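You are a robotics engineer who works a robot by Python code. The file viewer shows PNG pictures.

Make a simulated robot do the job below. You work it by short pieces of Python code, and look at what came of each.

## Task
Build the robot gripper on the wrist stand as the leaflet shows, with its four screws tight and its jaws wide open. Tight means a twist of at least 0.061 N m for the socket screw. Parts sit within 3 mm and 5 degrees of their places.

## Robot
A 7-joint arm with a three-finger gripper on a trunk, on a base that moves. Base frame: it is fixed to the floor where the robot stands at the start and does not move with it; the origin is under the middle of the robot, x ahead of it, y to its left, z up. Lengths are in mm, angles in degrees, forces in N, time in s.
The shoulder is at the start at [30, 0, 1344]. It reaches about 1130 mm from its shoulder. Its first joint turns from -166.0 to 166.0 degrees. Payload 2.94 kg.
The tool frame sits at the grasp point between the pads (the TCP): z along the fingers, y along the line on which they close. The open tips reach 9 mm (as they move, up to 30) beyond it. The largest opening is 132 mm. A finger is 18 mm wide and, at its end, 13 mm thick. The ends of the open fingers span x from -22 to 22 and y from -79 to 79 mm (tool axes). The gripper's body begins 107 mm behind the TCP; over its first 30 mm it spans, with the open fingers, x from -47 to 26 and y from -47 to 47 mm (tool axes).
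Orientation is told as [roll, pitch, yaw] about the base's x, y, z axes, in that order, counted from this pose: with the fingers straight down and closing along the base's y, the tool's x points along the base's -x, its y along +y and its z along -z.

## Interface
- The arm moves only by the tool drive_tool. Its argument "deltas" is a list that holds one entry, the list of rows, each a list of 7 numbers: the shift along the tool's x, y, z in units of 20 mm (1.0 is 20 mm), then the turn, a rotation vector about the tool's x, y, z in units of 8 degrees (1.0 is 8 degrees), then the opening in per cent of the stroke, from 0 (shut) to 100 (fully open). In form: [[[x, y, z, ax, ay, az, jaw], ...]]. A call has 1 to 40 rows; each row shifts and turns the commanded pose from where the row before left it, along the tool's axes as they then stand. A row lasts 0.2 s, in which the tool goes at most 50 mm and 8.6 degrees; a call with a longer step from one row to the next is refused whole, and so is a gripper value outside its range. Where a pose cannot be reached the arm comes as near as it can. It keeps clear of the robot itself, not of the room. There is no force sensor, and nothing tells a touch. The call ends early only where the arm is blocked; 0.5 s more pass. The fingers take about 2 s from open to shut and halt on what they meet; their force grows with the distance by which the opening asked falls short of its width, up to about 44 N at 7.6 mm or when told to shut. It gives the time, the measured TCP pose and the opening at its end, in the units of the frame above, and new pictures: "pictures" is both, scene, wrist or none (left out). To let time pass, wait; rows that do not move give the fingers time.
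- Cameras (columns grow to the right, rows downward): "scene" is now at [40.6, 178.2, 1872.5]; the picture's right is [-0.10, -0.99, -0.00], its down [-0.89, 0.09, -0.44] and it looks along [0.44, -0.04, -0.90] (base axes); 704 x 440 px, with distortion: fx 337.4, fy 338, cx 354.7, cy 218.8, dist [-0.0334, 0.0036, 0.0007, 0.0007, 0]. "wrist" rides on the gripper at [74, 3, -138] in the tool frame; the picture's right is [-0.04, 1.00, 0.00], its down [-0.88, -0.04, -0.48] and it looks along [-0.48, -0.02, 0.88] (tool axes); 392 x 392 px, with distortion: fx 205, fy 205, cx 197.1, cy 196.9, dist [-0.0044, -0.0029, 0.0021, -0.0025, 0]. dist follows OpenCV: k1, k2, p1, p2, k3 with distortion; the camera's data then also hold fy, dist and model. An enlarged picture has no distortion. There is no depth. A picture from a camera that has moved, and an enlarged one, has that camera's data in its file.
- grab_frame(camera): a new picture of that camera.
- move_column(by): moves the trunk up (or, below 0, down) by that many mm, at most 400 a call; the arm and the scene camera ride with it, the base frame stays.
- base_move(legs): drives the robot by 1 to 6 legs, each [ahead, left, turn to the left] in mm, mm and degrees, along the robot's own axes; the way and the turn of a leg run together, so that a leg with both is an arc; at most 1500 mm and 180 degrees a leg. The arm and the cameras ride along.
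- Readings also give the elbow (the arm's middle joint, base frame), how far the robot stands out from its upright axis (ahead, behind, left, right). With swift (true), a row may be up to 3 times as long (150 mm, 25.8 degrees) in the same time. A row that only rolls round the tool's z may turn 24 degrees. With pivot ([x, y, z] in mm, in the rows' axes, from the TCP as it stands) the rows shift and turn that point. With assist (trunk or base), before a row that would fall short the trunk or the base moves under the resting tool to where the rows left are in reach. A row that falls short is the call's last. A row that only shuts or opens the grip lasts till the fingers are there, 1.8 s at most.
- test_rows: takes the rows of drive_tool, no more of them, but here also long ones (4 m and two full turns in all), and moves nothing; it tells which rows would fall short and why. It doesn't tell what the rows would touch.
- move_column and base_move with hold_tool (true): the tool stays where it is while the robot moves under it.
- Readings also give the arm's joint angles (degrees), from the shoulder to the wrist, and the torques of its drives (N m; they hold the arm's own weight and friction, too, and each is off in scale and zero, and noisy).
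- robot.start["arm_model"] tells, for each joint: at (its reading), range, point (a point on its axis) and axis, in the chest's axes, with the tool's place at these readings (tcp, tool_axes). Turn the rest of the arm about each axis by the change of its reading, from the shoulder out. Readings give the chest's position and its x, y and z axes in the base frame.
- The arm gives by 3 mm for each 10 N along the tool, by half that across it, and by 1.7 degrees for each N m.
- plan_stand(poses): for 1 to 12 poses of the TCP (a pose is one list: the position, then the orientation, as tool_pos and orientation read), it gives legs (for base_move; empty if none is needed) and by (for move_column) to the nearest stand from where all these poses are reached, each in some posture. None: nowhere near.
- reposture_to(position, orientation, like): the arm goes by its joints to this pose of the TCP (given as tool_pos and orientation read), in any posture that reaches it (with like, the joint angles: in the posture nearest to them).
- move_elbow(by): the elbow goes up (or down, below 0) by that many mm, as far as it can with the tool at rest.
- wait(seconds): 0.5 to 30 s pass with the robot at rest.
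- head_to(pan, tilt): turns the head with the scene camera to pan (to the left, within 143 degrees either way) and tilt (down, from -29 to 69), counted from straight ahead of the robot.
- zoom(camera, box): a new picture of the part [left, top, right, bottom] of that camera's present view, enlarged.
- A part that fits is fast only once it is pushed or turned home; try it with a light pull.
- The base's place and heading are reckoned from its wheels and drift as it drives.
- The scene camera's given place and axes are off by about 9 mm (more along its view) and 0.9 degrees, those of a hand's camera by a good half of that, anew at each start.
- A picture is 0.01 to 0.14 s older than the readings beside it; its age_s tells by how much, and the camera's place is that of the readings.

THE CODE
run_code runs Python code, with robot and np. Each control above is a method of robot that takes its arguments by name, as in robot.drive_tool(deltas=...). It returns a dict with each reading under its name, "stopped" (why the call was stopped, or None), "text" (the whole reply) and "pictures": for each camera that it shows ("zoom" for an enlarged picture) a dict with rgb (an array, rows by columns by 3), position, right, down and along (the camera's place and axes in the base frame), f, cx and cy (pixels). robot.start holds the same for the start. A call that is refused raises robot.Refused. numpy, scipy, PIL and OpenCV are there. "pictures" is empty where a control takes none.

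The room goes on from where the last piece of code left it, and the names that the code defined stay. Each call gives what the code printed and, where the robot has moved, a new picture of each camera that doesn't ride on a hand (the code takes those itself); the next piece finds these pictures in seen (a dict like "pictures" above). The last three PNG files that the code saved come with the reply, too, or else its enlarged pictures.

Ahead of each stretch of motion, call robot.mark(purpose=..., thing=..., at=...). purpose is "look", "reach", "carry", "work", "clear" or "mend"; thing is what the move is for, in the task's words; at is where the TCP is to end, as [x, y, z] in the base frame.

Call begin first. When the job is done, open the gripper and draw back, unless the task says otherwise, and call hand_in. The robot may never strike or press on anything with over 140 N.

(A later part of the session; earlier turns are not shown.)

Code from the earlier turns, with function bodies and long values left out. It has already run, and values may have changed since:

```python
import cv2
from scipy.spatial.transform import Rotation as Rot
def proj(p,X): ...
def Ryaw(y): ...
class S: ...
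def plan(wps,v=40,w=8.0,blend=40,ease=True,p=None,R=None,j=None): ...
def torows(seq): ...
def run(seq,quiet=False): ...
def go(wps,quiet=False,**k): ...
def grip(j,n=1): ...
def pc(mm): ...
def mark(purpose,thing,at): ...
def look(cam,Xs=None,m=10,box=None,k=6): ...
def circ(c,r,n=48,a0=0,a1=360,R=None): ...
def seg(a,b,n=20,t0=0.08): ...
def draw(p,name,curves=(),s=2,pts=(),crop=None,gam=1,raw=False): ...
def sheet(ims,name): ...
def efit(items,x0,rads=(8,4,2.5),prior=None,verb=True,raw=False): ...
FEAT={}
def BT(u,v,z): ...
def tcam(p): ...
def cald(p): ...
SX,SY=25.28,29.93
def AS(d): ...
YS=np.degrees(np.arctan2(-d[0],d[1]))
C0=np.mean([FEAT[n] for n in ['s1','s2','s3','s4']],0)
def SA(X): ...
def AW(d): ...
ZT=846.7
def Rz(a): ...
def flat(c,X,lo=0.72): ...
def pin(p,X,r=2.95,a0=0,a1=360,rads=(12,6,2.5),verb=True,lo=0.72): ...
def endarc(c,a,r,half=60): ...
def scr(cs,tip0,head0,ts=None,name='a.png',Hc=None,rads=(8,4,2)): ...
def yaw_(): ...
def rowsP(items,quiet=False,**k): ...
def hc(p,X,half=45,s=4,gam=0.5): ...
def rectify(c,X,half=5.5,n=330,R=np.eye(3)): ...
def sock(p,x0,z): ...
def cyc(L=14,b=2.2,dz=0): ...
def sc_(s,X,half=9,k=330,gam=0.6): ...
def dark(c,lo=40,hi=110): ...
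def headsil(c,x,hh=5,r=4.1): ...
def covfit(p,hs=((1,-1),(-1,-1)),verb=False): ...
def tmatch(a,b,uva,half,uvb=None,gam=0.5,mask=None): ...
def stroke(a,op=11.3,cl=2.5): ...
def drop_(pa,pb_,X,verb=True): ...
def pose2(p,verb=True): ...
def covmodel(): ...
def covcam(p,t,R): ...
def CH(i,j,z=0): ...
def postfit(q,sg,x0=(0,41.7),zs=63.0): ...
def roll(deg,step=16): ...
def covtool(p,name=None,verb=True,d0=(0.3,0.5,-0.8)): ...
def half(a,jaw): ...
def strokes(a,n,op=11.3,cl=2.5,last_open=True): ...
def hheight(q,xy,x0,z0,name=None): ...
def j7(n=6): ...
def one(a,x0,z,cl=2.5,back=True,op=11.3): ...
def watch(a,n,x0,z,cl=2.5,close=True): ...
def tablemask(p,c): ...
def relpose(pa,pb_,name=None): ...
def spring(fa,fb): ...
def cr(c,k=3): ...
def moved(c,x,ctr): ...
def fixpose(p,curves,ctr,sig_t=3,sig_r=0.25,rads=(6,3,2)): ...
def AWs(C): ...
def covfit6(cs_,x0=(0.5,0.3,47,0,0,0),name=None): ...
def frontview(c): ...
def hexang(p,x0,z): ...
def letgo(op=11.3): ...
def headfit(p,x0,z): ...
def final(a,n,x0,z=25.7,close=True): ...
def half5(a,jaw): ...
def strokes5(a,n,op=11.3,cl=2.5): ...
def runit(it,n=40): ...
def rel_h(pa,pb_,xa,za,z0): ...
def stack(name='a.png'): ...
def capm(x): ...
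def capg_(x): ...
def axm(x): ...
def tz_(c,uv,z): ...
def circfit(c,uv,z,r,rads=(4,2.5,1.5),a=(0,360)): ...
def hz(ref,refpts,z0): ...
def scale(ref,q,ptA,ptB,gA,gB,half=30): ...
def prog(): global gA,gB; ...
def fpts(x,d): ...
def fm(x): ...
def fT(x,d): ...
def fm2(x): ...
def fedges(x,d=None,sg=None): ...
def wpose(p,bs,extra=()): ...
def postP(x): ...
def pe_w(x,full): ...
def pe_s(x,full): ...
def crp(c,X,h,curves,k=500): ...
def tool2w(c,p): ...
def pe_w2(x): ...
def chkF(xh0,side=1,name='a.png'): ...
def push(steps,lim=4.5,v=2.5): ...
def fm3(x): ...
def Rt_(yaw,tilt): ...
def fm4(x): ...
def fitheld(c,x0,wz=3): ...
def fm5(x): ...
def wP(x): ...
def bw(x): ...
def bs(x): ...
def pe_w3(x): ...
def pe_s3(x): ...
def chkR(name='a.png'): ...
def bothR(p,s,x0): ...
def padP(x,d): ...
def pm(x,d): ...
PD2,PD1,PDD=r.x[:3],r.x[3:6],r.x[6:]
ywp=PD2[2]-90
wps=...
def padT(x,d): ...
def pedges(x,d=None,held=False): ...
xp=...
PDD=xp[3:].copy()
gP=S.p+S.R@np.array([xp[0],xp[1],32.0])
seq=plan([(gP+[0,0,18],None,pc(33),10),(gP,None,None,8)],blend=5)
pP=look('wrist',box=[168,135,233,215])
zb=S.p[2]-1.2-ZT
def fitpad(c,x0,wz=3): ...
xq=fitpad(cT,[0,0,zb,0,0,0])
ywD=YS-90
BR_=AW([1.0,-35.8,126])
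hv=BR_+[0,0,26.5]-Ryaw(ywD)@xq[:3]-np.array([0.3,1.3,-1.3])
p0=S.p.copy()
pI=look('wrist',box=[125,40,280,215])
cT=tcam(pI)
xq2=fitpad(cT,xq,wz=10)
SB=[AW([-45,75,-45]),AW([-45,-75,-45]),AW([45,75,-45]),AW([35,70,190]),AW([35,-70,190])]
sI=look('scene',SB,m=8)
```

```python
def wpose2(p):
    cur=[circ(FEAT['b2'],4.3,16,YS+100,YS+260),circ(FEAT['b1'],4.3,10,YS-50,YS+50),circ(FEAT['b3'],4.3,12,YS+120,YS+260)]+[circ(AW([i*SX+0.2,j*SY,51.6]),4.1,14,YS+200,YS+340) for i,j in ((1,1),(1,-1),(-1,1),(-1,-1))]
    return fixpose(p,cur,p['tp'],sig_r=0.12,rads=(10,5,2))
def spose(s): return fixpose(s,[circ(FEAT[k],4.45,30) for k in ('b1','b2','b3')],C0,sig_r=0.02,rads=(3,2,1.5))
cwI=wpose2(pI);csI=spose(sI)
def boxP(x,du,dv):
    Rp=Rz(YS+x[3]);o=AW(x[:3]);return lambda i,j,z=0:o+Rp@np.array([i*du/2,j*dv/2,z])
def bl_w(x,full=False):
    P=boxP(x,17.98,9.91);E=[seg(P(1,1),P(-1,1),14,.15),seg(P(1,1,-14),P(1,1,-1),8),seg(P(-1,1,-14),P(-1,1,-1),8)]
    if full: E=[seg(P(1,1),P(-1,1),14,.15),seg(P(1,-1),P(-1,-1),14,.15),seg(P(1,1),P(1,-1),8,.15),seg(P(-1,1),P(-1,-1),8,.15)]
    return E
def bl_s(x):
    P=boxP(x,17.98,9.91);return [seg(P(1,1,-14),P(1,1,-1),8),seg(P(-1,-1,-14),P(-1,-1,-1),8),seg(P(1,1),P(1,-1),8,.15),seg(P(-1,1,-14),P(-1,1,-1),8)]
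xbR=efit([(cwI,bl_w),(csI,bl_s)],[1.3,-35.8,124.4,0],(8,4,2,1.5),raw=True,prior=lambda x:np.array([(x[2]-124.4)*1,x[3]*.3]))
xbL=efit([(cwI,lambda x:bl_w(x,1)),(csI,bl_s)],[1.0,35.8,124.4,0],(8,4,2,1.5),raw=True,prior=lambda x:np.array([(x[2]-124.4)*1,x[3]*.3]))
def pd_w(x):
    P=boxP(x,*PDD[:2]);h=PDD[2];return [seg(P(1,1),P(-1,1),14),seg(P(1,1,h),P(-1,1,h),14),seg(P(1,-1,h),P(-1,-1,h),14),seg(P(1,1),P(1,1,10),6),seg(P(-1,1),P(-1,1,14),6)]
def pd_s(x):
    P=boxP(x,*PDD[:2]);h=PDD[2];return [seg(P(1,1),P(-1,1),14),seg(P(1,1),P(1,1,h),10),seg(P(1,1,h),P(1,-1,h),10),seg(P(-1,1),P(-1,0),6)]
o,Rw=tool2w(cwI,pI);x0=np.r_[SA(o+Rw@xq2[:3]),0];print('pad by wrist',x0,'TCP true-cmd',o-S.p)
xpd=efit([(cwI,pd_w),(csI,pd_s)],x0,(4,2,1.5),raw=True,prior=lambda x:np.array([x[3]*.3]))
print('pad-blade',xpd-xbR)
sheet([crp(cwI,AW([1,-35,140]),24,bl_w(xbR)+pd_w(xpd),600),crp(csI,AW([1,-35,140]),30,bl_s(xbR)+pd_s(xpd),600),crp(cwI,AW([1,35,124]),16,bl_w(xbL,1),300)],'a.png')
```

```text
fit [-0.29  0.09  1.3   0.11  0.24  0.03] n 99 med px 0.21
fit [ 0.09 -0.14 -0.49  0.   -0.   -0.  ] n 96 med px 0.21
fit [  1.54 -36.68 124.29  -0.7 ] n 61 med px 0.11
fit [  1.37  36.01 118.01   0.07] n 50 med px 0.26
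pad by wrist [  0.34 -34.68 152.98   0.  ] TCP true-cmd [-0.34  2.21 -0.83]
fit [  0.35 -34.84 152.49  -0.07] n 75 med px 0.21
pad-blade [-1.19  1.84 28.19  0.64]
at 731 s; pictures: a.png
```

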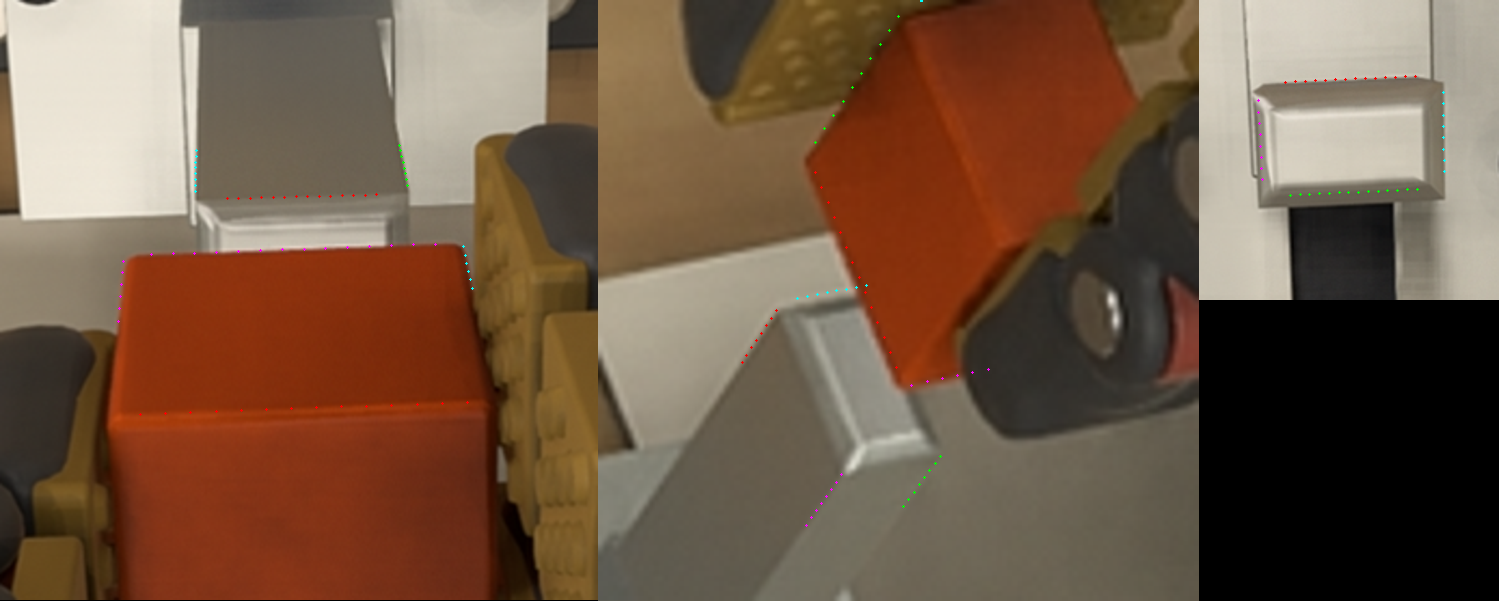

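```python
p0=S.p+AS([1.2,-1.85,0])
go([(p0+[0,0,-20],ywD-0.5,None,8),(p0+[0,0,-36],None,None,3.5)],blend=1)
def chkP(side,ref,name='a.png'):
    p=look('wrist',box=[125,40,280,215]);s=look('scene',SB,m=8)
    c=tcam(ref);pts=[proj(c,np.array([padT(xq2,PDD)(i,j,z)]))[0] for i,j,z in ((1,-1,1),(-1,0.9,1))]
    print('in-hand shift px',[(tmatch(ref,p,uv,14)-uv).round(2) for uv in pts])
    X=AW([1,36*side,118]);sheet([crp(cald(p),X,30,[],600),crp(cald(s),X,40,[],600)],name);return p,s
pI2,sI2=chkP(-1,pI)
```

```text
t 733.7 pos [ 446.8 -196.6 1057.4] d [-0.45 -0.03 -2.55] ori [0.0, 0.0, -83.4] cmd [  0.     0.   -83.54] w 25.0 stop None 
  J [25.4, 8.9, 43.0, 101.9, 0.5, 26.0, 57.6] T [-0.75, -21.35, -19.81, -7.87, -0.04, -0.15, 0.05]
in-hand shift px [array([ 0.02, -0.01]), array([-0.01, -0.15])]
at 734 s; pictures: scene, a.png
```

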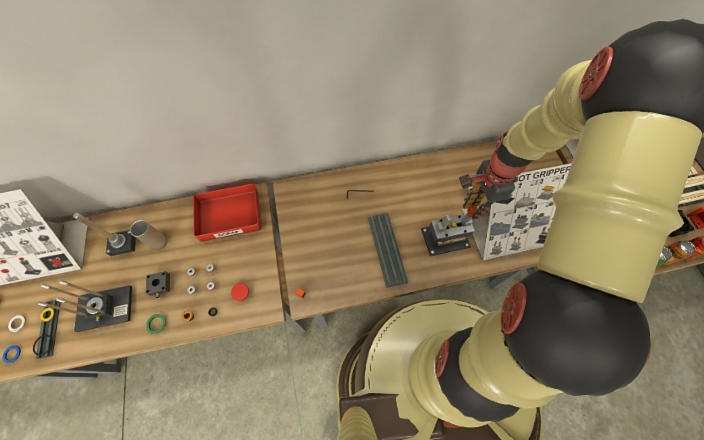

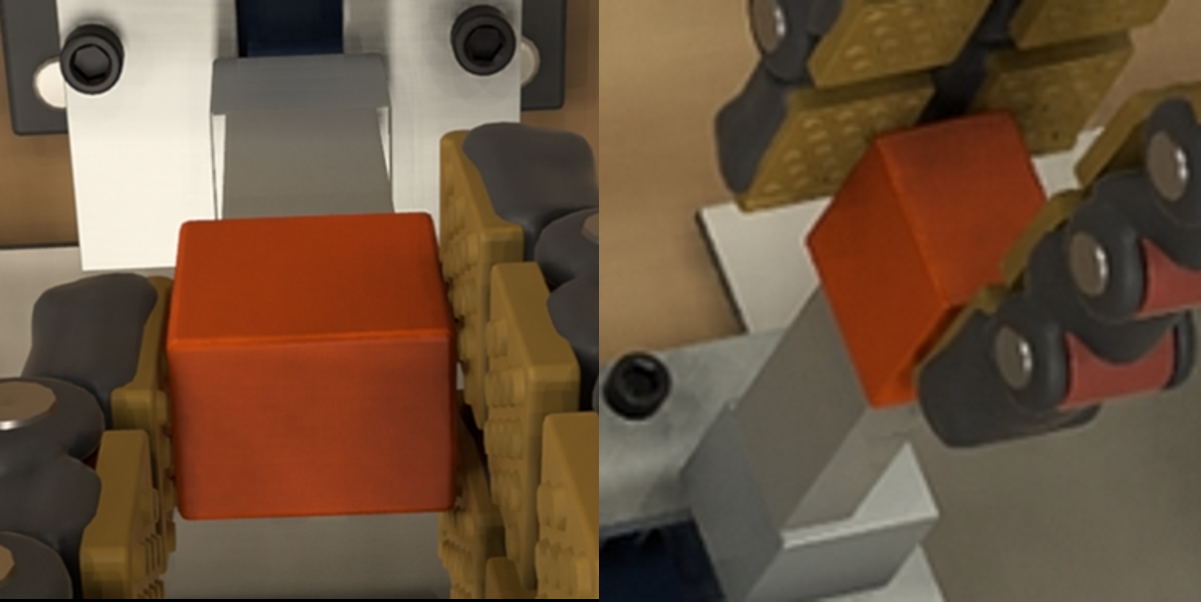

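```python
import inspect
mark('work','pad',S.p-[0,0,15])
push([10,3,2],lim=3)
p,s=chkP(-1,pI)
print(S.p,S.pm,S.w)
```

```text
down 10.0 read 7.3 T [-0.52, -21.99, -19.79, -7.3, -0.02, -0.17, 0.08]
down 13.0 read 10.7 T [-0.58, -22.12, -19.86, -7.26, 0.08, -0.12, -0.01]
down 15.0 read 14.2 T [-1.01, -21.64, -19.77, -7.64, -0.08, -0.15, 0.09]
in-hand shift px [array([-0.01,  0.04]), array([-0.07, -0.15])]
[ 447.25 -196.57 1044.95] [ 446.2 -196.2 1043.2] 25.0
at 736 s; pictures: scene, a.png
```

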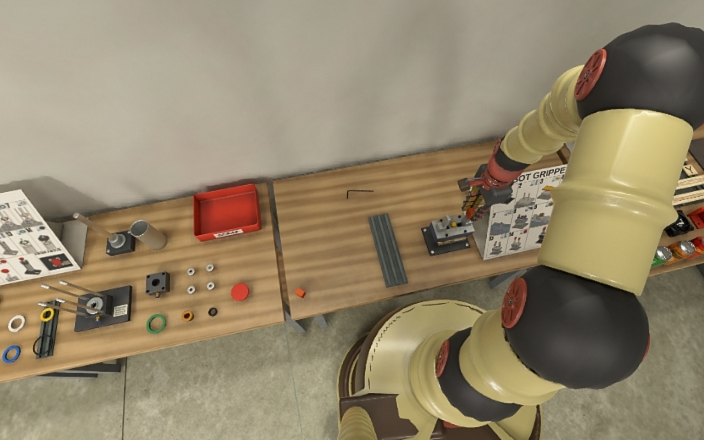

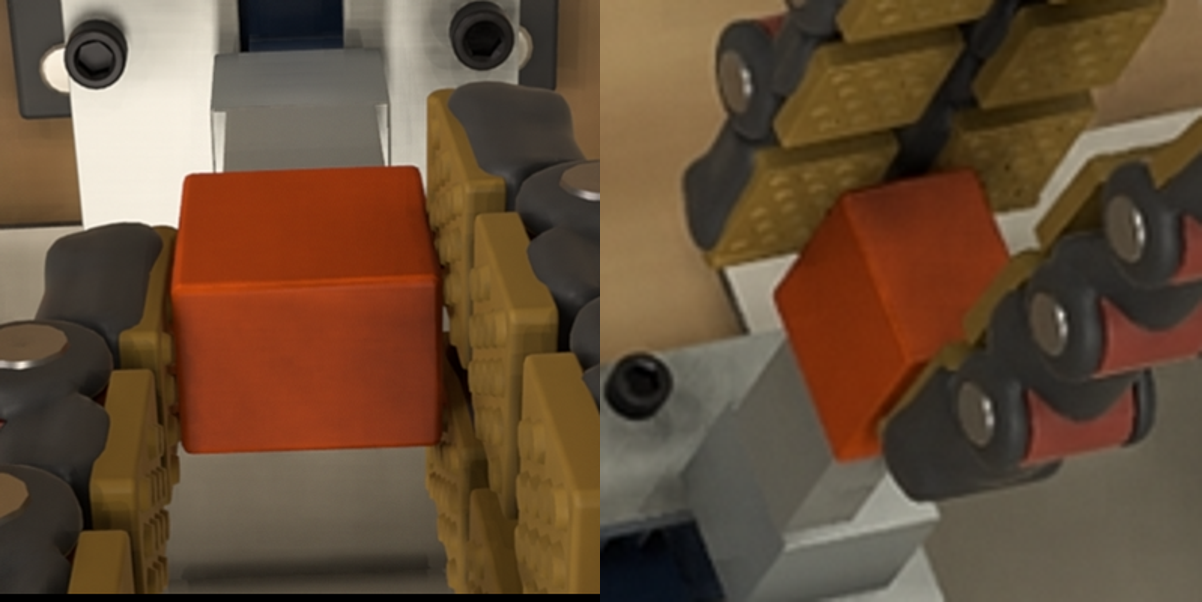

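```python
push([2,2,2],lim=3)
p,s=chkP(-1,pI)
print(S.p,S.pm,S.w)
```

```text
down 2.0 read 2.0 T [-0.83, -22.18, -19.83, -7.19, 0.09, -0.13, 0.0]
down 4.0 read 2.3 T [-1.56, -19.51, -18.54, -7.22, 0.11, -0.27, 0.06]
down 6.0 read 2.4 T [-0.47, -18.0, -17.19, -6.73, -0.04, -0.54, 0.06]
in-hand shift px [array([-0.04,  0.08]), array([-0.08, -0.18])]
[ 447.25 -196.57 1038.95] [ 447.9 -195.2 1040.8] 25.0
at 738 s; pictures: scene, a.png
```

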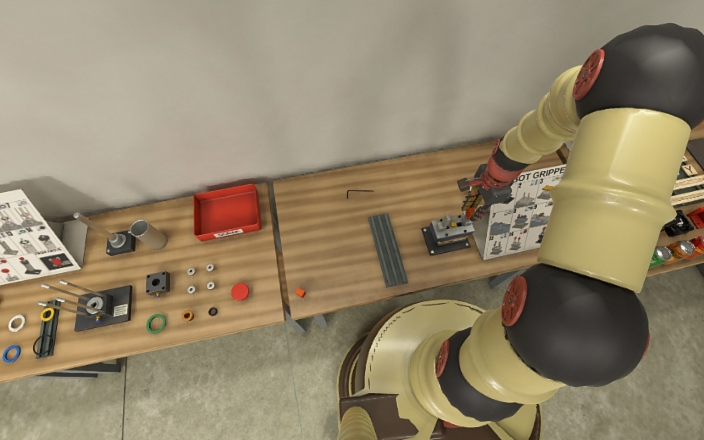

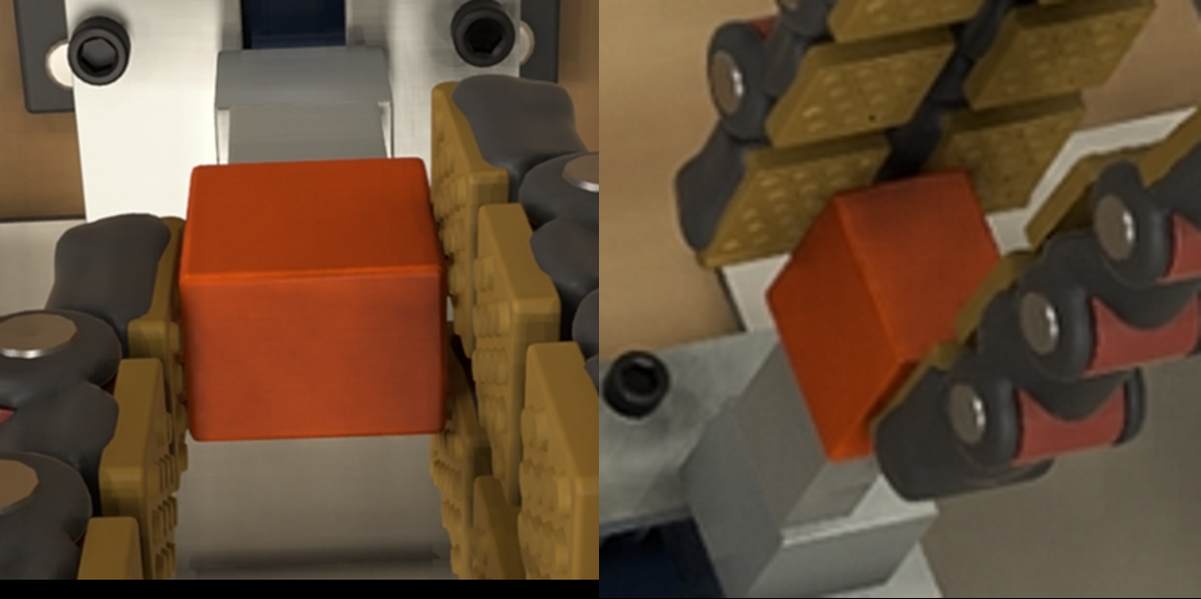

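```python
go([(S.p+[0,0,3.2],None,None,2.5)],quiet=True)
print(S.p,S.pm,S.r['joint torques'])
p=look('wrist',box=[125,40,280,215]);s=look('scene',SB,m=8)
cw=wpose2(p);cs=spose(s)
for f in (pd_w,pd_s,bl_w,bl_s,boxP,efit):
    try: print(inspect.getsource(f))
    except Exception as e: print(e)
X=AW([1,-36,100]);sheet([crp(cw,X,45,[],600),crp(cs,X,55,[],600)],'a.png')
```

```text
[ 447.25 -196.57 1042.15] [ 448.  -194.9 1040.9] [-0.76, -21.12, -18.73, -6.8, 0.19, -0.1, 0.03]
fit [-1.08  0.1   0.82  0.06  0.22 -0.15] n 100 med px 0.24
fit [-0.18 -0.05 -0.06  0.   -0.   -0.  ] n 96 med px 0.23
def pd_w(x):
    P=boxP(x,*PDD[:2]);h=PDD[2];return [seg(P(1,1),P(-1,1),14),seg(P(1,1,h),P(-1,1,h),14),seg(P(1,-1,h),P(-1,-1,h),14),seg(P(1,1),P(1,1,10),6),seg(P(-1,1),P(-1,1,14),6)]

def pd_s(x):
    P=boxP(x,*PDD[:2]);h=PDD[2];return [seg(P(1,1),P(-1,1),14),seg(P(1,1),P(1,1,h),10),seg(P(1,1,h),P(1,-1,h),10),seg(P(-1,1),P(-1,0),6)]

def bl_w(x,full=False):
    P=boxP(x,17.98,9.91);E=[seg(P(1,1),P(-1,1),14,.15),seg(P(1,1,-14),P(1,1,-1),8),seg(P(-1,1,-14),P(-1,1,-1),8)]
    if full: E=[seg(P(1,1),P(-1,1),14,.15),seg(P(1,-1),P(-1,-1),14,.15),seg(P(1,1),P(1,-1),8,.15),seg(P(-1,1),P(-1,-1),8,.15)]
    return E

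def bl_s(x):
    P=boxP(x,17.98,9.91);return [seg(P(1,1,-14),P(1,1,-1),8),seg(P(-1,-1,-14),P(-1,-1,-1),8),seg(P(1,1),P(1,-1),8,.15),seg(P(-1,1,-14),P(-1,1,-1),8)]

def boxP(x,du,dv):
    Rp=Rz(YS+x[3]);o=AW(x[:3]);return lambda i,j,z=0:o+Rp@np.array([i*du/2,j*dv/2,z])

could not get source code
at 738 s; pictures: scene, a.png
```

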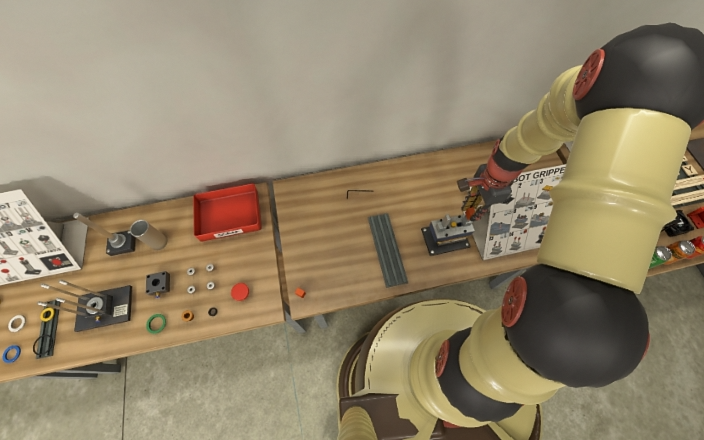

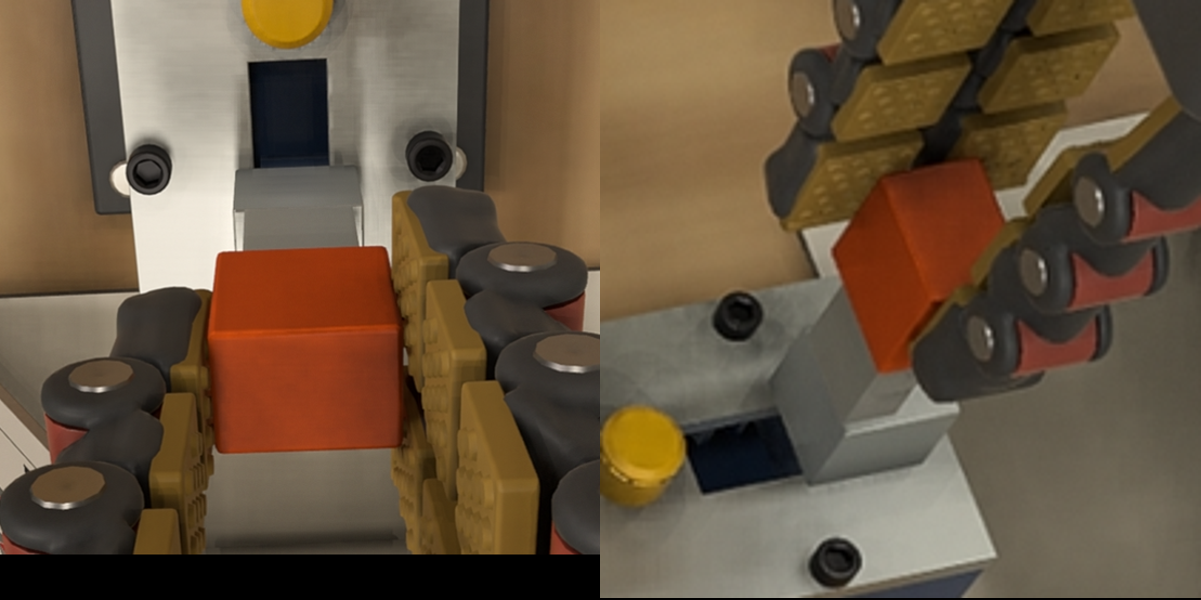

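```python
xp=efit([(cw,pd_w),(cs,pd_s)],[2,-35.5,99,0],(10,5,2,1.5))
print(xp)
X=AW([1,-36,110]);sheet([crp(cw,X,30,pd_w(xp),600),crp(cs,X,35,pd_s(xp),600)],'a.png')
```

```text
fit [  1.85 -32.69 102.26  -0.73] n 52 med px 0.24
[  1.85 -32.69 102.26  -0.73]
at 738 s; pictures: a.png
```

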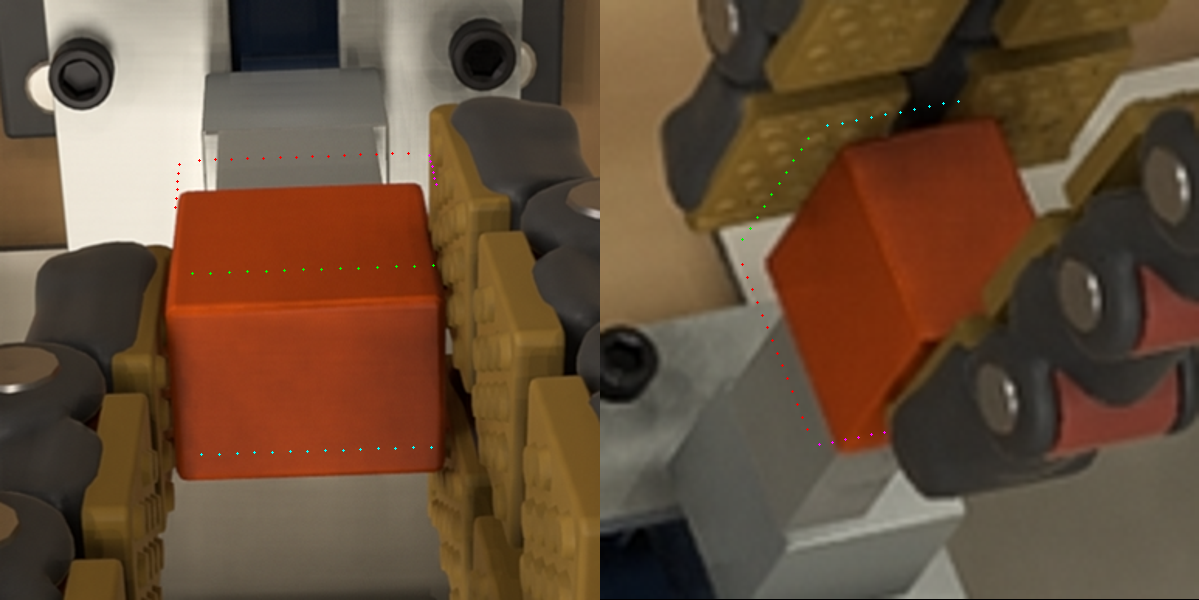

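```python
xp=efit([(cw,pd_w),(cs,pd_s)],[1.8,-36.3,99.5,-0.5],(5,3,2,1.5))
print(xp)
X=AW([1,-36,110]);sheet([crp(cw,X,30,pd_w(xp),600),crp(cs,X,35,pd_s(xp),600)],'a.png')
```

```text
fit [ -0.09 -31.92 106.81  -8.58] n 30 med px 0.31
[ -0.09 -31.92 106.81  -8.58]
at 738 s; pictures: a.png
```

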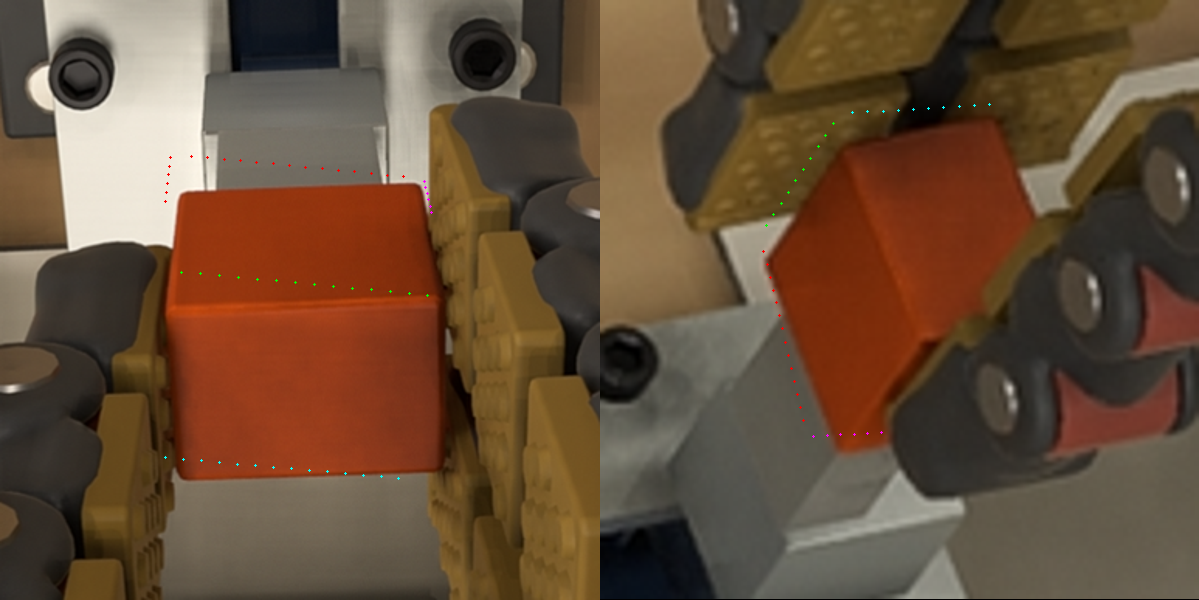

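```python
xp=efit([(cw,pd_w),(cs,pd_s)],[1.8,-36.3,99.5,-0.5],(8,5,3,2,1.5),raw=True)
print(xp)
X=AW([1,-36,110]);sheet([crp(cw,X,30,pd_w(xp),600),crp(cs,X,35,pd_s(xp),600)],'a.png')
```

```text
fit [  1.27 -36.85  99.44  -0.59] n 86 med px 0.27
[  1.27 -36.85  99.44  -0.59]
at 738 s; pictures: a.png
```

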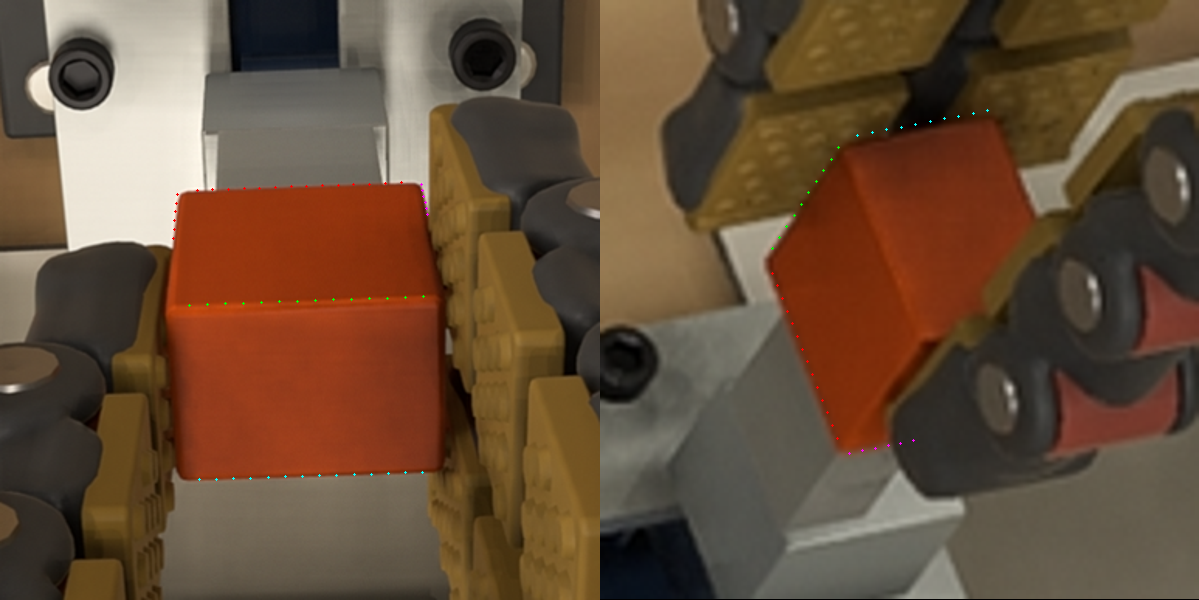

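```python
mark('clear','pad',S.p+[0,0,45])
grip(pc(34))
go([(S.p+[0,0,42],None,None,14)],quiet=True)
tg=np.array([PD1[0],PD1[1],892+32.])-np.array([0,2,-1.2])*[1,1,0]
mark('reach','second pad',tg)
p0=S.p.copy()
go([(np.array([425,-40,1092.]),-68,pc(40)),(np.array([325,260,1000.]),-40,pc(40)),(tg,PD1[2]-90,pc(40))])
print(S.p,S.pm,S.w)
pw=look('wrist',box=[110,60,290,240])
sheet([cv2.resize(pw['rgb'],(700,700))],'a.png') if 'cv2' in globals() else None
```

```text
t 739.0 pos [ 446.5 -194.9 1041.1] d [-0.75  1.67 -1.05] ori [0.1, 0.1, -83.7] cmd [  0.     0.   -83.54] w 34.4 stop None 
  J [25.2, 10.7, 44.0, 101.0, 0.4, 24.2, 58.3] T [-0.2, -22.15, -19.73, -7.12, 0.11, -0.18, 0.02]
t 745.1 pos [300.9 326.4 921.5] d [ 2.04  1.38 -2.5 ] ori [0.0, -0.1, -34.5] cmd [  0.     0.   -34.29] w 39.6 stop None 
  J [-50.4, 19.3, 52.6, 97.3, -0.9, 10.6, 85.8] T [-0.84, -22.8, -17.69, -4.12, 0.02, -0.22, 0.06]
[298.86 325.02 924.  ] [300.9 326.4 921.5] 39.6
Traceback (most recent call last):
  File "code263", line 10, in <module>
    sheet([cv2.resize(pw['rgb'],(700,700))],'a.png') if 'cv2' in globals() else None
    ~~~~~^^^^^^^^^^^^^^^^^^^^^^^^^^^^^^^^^^^^^^^^^^^
AttributeError: 'numpy.ndarray' object has no attribute 'width'
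at 745 s; pictures: scene, 2243_zoom.png, 2244_zoom.png, 2245_zoom.png
```

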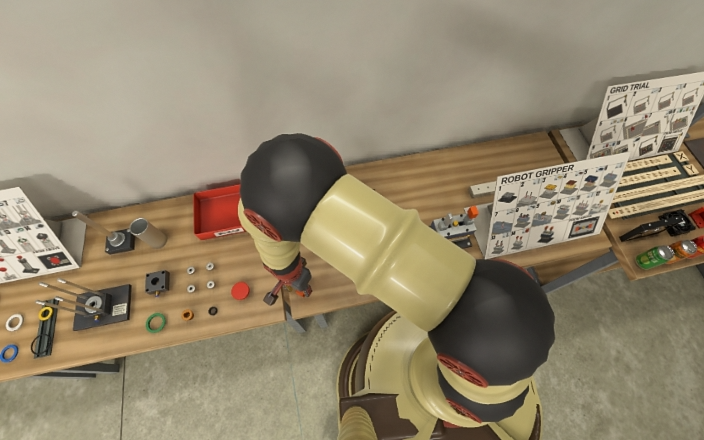

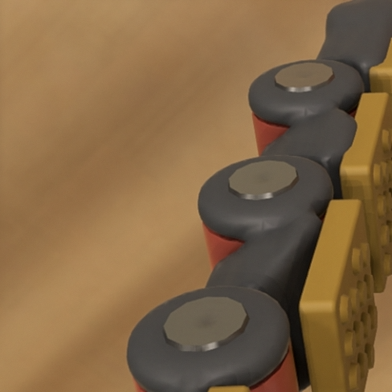

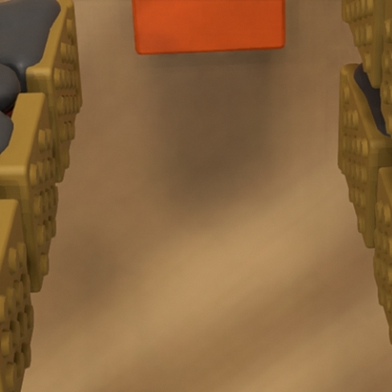

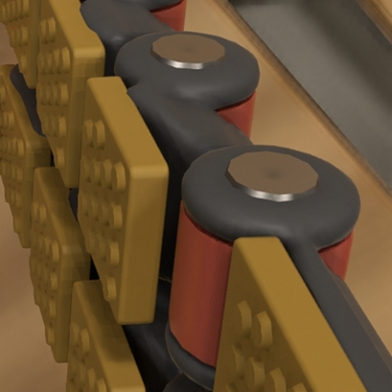

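```python
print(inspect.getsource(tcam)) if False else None
cT=tcam(pw);zb=S.pm[2]-ZT
x0=np.array([0,0,zb,0,0,0.])
xh=efit([(cT,lambda x:pedges(x))],x0,(25,12,6,3,2,1.5),raw=True,prior=lambda x:np.array([(x[2]-x0[2])*1.0,0*x[3],x[4]*5,x[5]*5]))
print(zb,xh)
sheet([crp(cT,np.array([xh[0],xh[1],xh[2]-15]),35,pedges(xh),700)],'a.png')
```

```text
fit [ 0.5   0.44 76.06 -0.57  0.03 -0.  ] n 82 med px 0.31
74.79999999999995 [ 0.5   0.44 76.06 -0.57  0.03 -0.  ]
at 745 s; pictures: a.png
```

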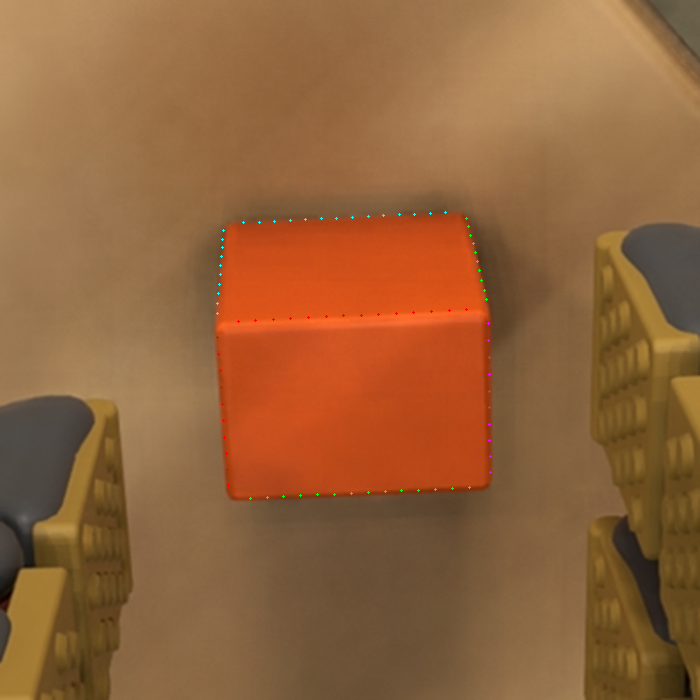

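```python
tg=S.p+S.R@np.array([xh[0]*0.6,xh[1],0]);tg[2]=892
mark('reach','second pad',tg)
go([(tg,PD1[2]-90+0.5,pc(33),12)],quiet=True)
grip(pc(18))
pw=look('wrist',box=[125,40,280,215]);cT=tcam(pw);zb=S.p[2]-1.2-ZT
xq=fitpad(cT,np.array([0,0,zb,0,0,0.]))
print(zb,xq)
sheet([crp(cT,np.array([xq[0],xq[1],xq[2]-15]),30,pedges(xq,held=True),700)],'a.png')
```

```text
t 747.4 pos [299.5 327.  890.4] d [ 0.64  1.44 -1.6 ] ori [-0.4, -0.1, -34.2] cmd [  0.     0.   -33.79] w 24.8 stop None 
  J [-50.6, 23.6, 53.6, 94.1, -0.9, 8.9, 85.5] T [-1.15, -22.79, -16.97, -3.69, 0.11, -0.33, 0.02]
fit [-0.37  0.03 44.11 -0.11  0.   -0.11] n 58 med px 0.20
44.09999999999991 [-0.37  0.03 44.11 -0.11  0.   -0.11]
at 747 s; pictures: scene, a.png
```

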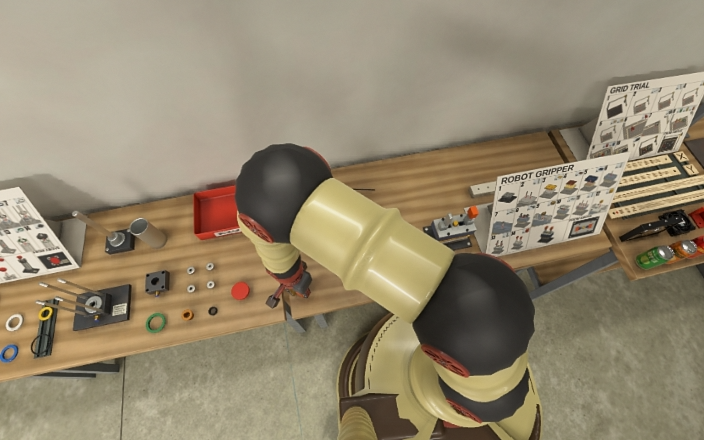

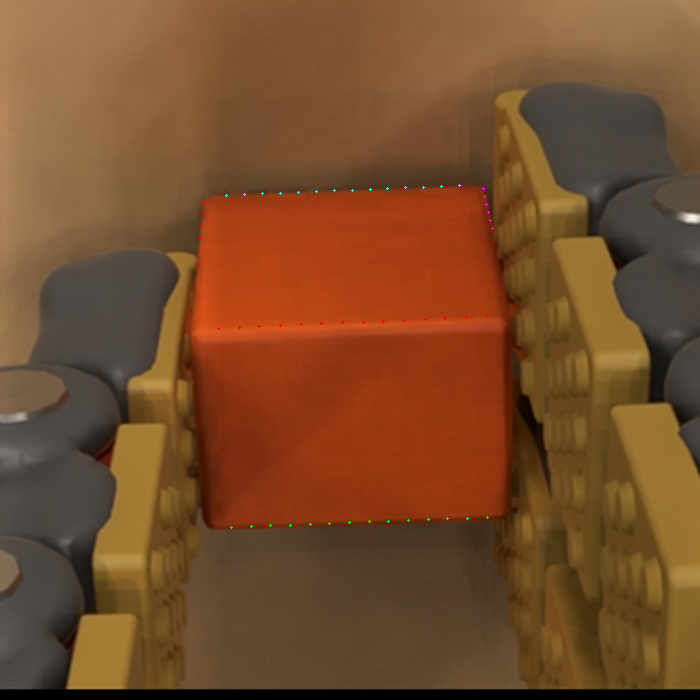

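```python
hv=AW([1.2,36,126])+[0,0,26.5]-Ryaw(ywD)@xq[:3]-np.array([0.0,1.8,-1.3])
mark('carry','second pad',hv)
p0=S.p.copy()
go([(p0+[0,0,30],None,None,20),(np.array([335,200,1040.]),-52,None),(np.array([420,-60,1104.]),-78,None),(hv,ywD,None,22)])
pI=look('wrist',box=[125,40,280,215]);sI=look('scene',SB,m=8)
xq2=fitpad(tcam(pI),xq.copy());print(xq2)
X=AW([1,36,118]);sheet([crp(cald(pI),X,45,[],600),crp(cald(sI),X,60,[],600)],'a.png')
```

```text
t 752.1 pos [ 435.8 -121.5 1096. ] d [-1.75  1.81 -0.83] ori [-0.1, -0.2, -83.0] cmd [  0.     0.   -83.04] w 24.8 stop None 
  J [16.9, 1.1, 41.4, 108.9, -0.1, 28.5, 66.3] T [-1.12, -18.77, -19.17, -8.28, -0.04, -0.15, 0.06]
fit [-0.11 -0.04 43.18  0.13 -0.   -0.26] n 58 med px 0.14
[-0.11 -0.04 43.18  0.13 -0.   -0.26]
at 752 s; pictures: scene, a.png
```

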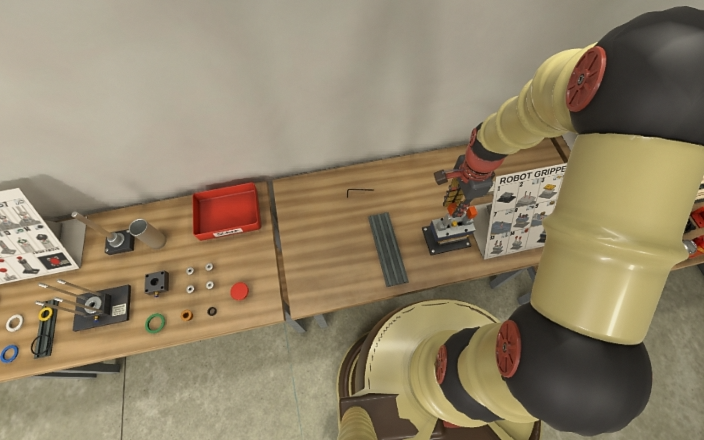

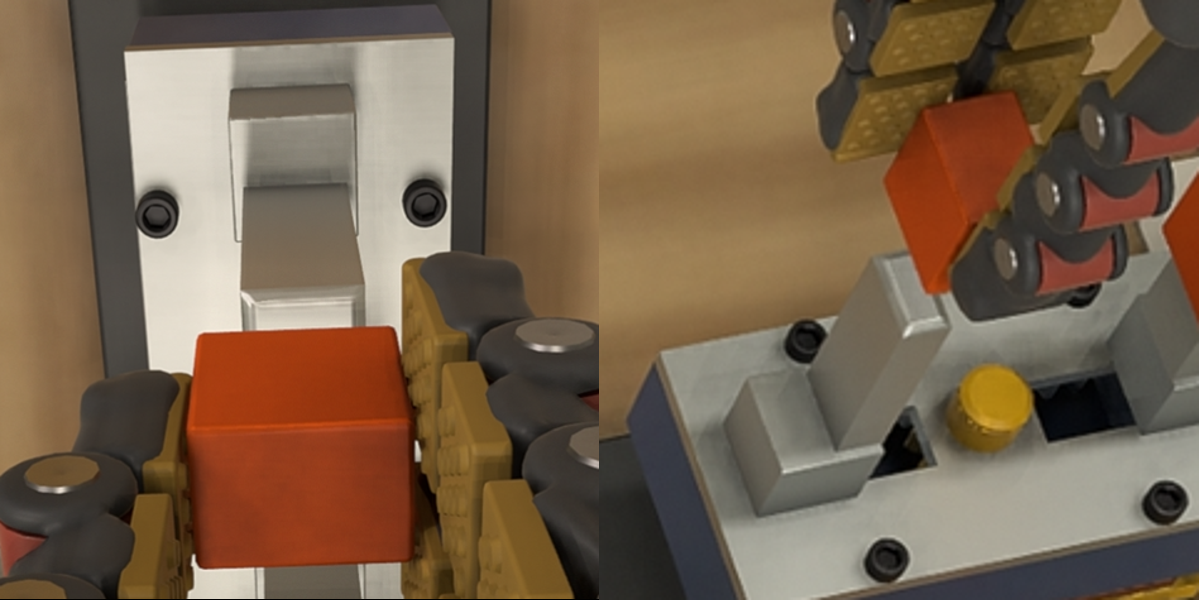

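```python
csI=spose(sI);cwI=wpose2(pI)
print({k:SA(FEAT[k]) if callable(globals().get('SA')) else FEAT[k] for k in ('b1','b2','b3')},SX,SY)
xb=efit([(cwI,bl_w),(csI,bl_s)],[1.2,36.1,126,0],(6,4,2,1.5),raw=True)
pp=SA(S.pm+Ryaw(ywD)@xq2[:3]);print('pred',pp)
xp=efit([(cwI,pd_w),(csI,pd_s)],[pp[0],pp[1],pp[2],0],(10,6,3,2,1.5),raw=True)
X=AW([1,36,130]);sheet([crp(cwI,X,35,bl_w(xb)+pd_w(xp),700),crp(csI,X,45,bl_s(xb)+pd_s(xp),700)],'a.png')
```

```text
fit [ 0.32 -0.07 -0.62  0.   -0.   -0.08] n 96 med px 0.23
fit [-0.31  0.42  1.88  0.04  0.1  -0.02] n 69 med px 0.28
{'b1': array([ 40.02,  60.1 , -42.39]), 'b2': array([-39.98,  60.04, -42.39]), 'b3': array([-40.11, -59.78, -42.37])} 25.28 29.93
fit [  0.79  35.52 125.41  -0.77] n 52 med px 0.18
pred [ -0.6   36.48 153.89]
fit [ -0.66  36.34 154.86  -0.21] n 71 med px 0.23
at 752 s; pictures: a.png
```

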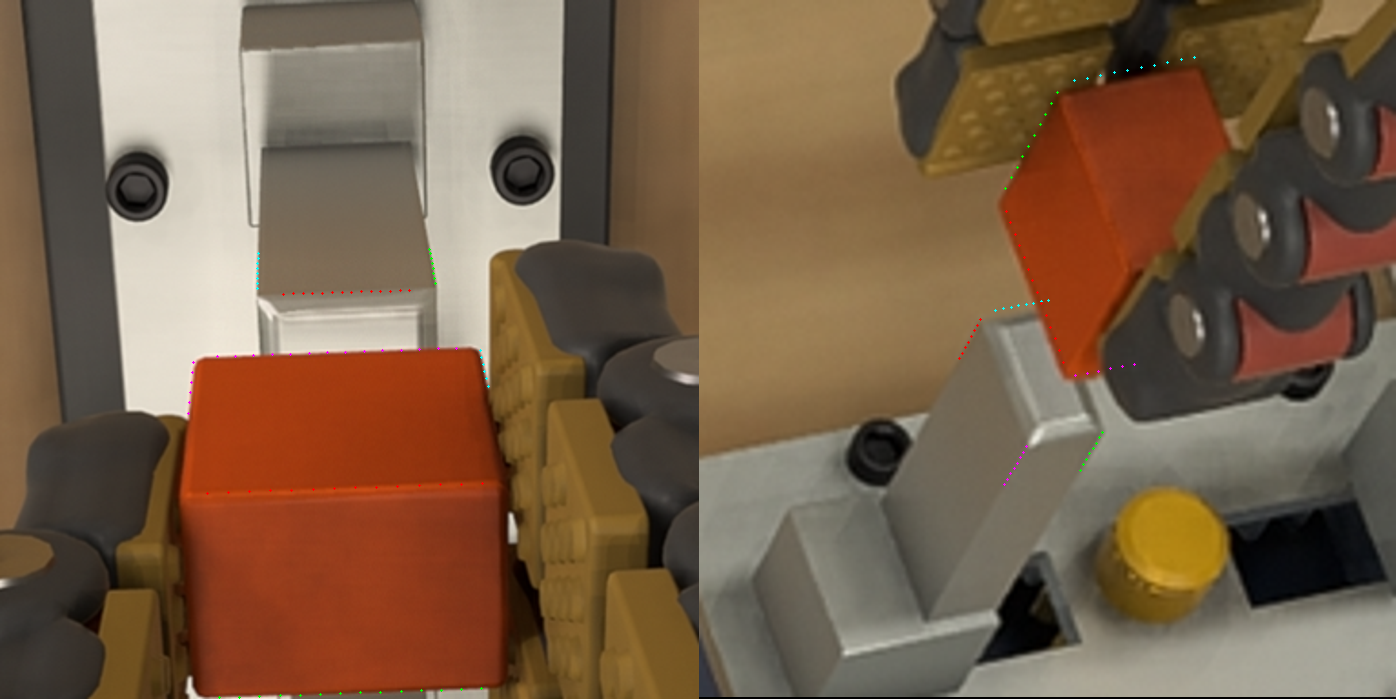

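```python
cor=Rz(YS)@np.array([xb[0]-xp[0],xb[1]-xp[1],0]);want=S.pm+cor
ywE=ywD-0.5
go([(S.p+cor*0.85-[0,0,25],ywE,None,10)],quiet=True)
e=want-S.pm;print('err',e,S.r['joint torques'])
e[2]=0
go([(S.p+np.clip(e,-1,1)*0.6-[0,0,12],None,None,3)],quiet=True)
print(S.p,S.pm,want,S.r['joint torques'])
p,s=chkP(1,pI)
```

```text
err [-0.26  1.26 26.7 ] [-1.15, -19.63, -19.26, -7.55, -0.01, -0.2, 0.06]
[ 438.7  -123.26 1059.83] [ 437.9 -122.5 1057.5] [ 437.34 -122.14 1096.  ] [-0.99, -18.56, -18.91, -7.18, 0.08, -0.04, 0.05]
in-hand shift px [array([ 0.04, -0.05]), array([ 0.02, -0.03])]
at 755 s; pictures: scene, a.png
```

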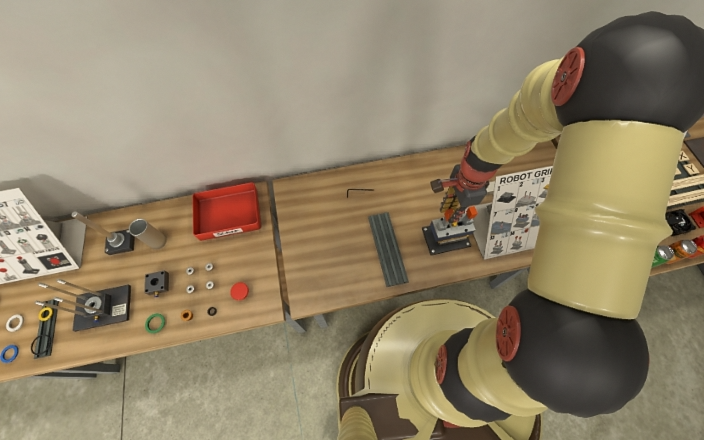

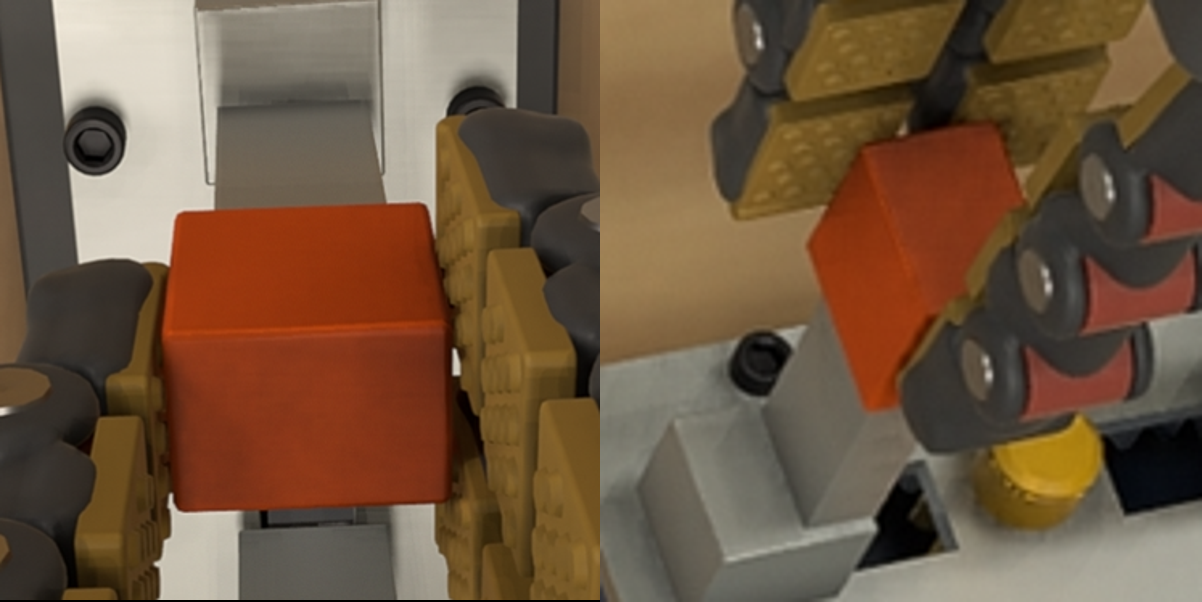

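```python
mark('work','second pad',S.p-[0,0,20.5])
push([17,3.8],lim=3,v=4)
p,s=chkP(1,pI)
print(S.p,S.pm,S.w)
cw=wpose2(p);cs=spose(s)
xp=efit([(cw,pd_w),(cs,pd_s)],[0.8,35.6,99.5,-0.5],(8,5,3,2,1.5),raw=True)
X=AW([1,36,110]);sheet([crp(cw,X,35,pd_w(xp),600),crp(cs,X,45,pd_s(xp),600)],'a.png')
```

```text
down 17.0 read 15.9 T [-1.38, -18.69, -18.51, -6.75, 0.27, -0.1, -0.02]
down 20.8 read 16.1 T [-1.35, -15.92, -15.95, -5.85, 0.26, -0.31, 0.02]
in-hand shift px [array([0.06, 0.05]), array([0.07, 0.03])]
[ 438.7  -123.26 1039.03] [ 438.7 -122.9 1041.4] 24.8
fit [-1.07  0.6   3.05  0.02 -0.04  0.98] n 53 med px 0.17
fit [ 0.25  0.02 -0.51  0.   -0.   -0.08] n 96 med px 0.20
fit [  1.18  36.14 100.65  -0.08] n 78 med px 0.32
at 757 s; pictures: scene, a.png
```

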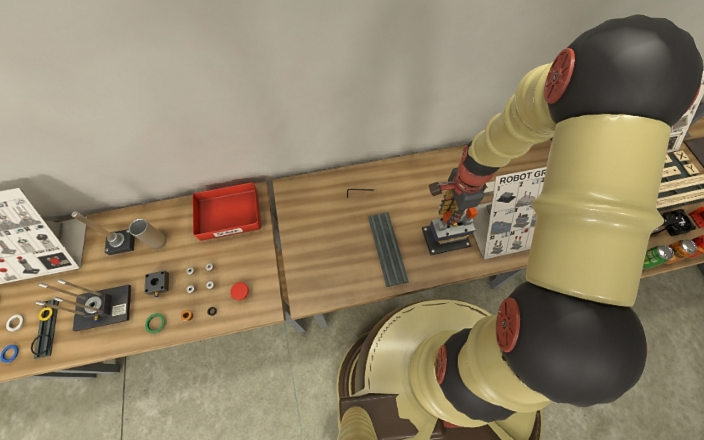

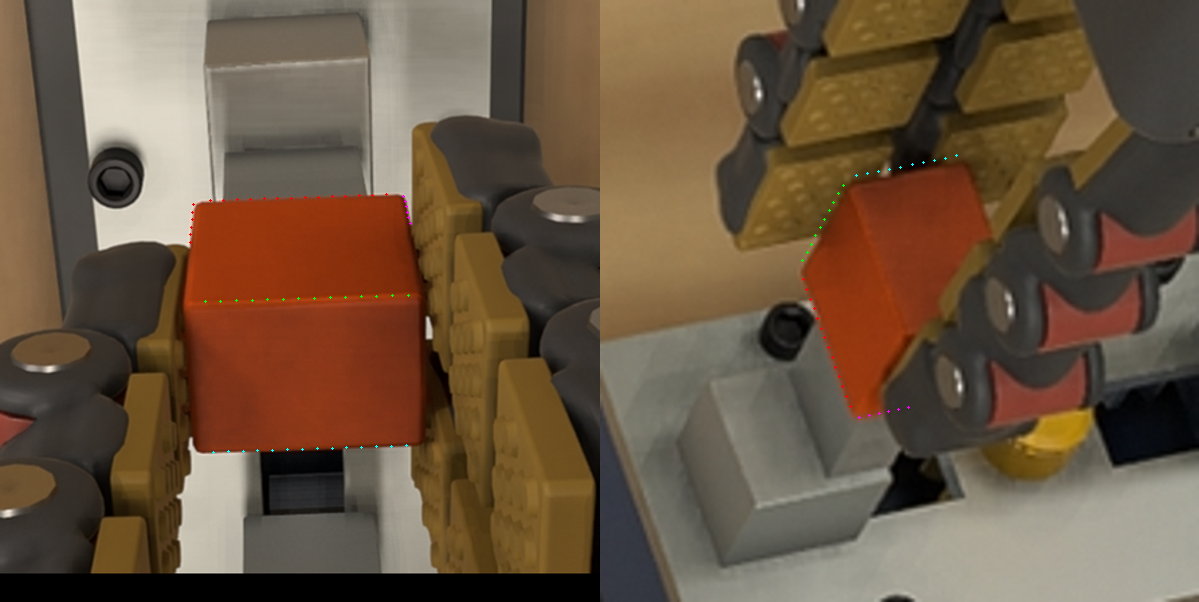

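```python
mark('clear','second pad',[432,-75,1160])
go([(S.p+[0,0,3.2],None,None,3.2)],quiet=True)
grip(pc(34))
go([(S.p+[0,0,42],None,None,14),(np.array([432,-75,1160.]),None,100,20)])
pF=look('wrist',box=[110,40,290,260]);sF=look('scene',SB,m=8)
X=AW([0,0,70]);sheet([crp(cald(pF),X,85,[],750),crp(cald(sF),X,100,[],750)],'a.png')
```

```text
t 758.5 pos [ 436.  -122.1 1040.6] d [-2.7   1.16 -1.63] ori [0.0, -0.2, -83.5] cmd [  0.     0.   -83.54] w 34.2 stop None 
  J [16.8, 6.4, 45.0, 106.4, -0.4, 21.9, 67.1] T [-0.34, -20.19, -19.08, -6.67, 0.07, -0.19, 0.02]
t 761.1 pos [ 430.4  -74.2 1158.1] d [-1.6  0.8 -1.9] ori [0.3, -0.1, -83.5] cmd [  0.     0.   -83.54] w 131.3 stop None 
  J [10.6, -6.1, 37.5, 113.0, 0.1, 35.1, 72.9] T [-0.35, -15.35, -18.86, -9.83, 0.11, -0.12, 0.0]
at 761 s; pictures: scene, a.png
```

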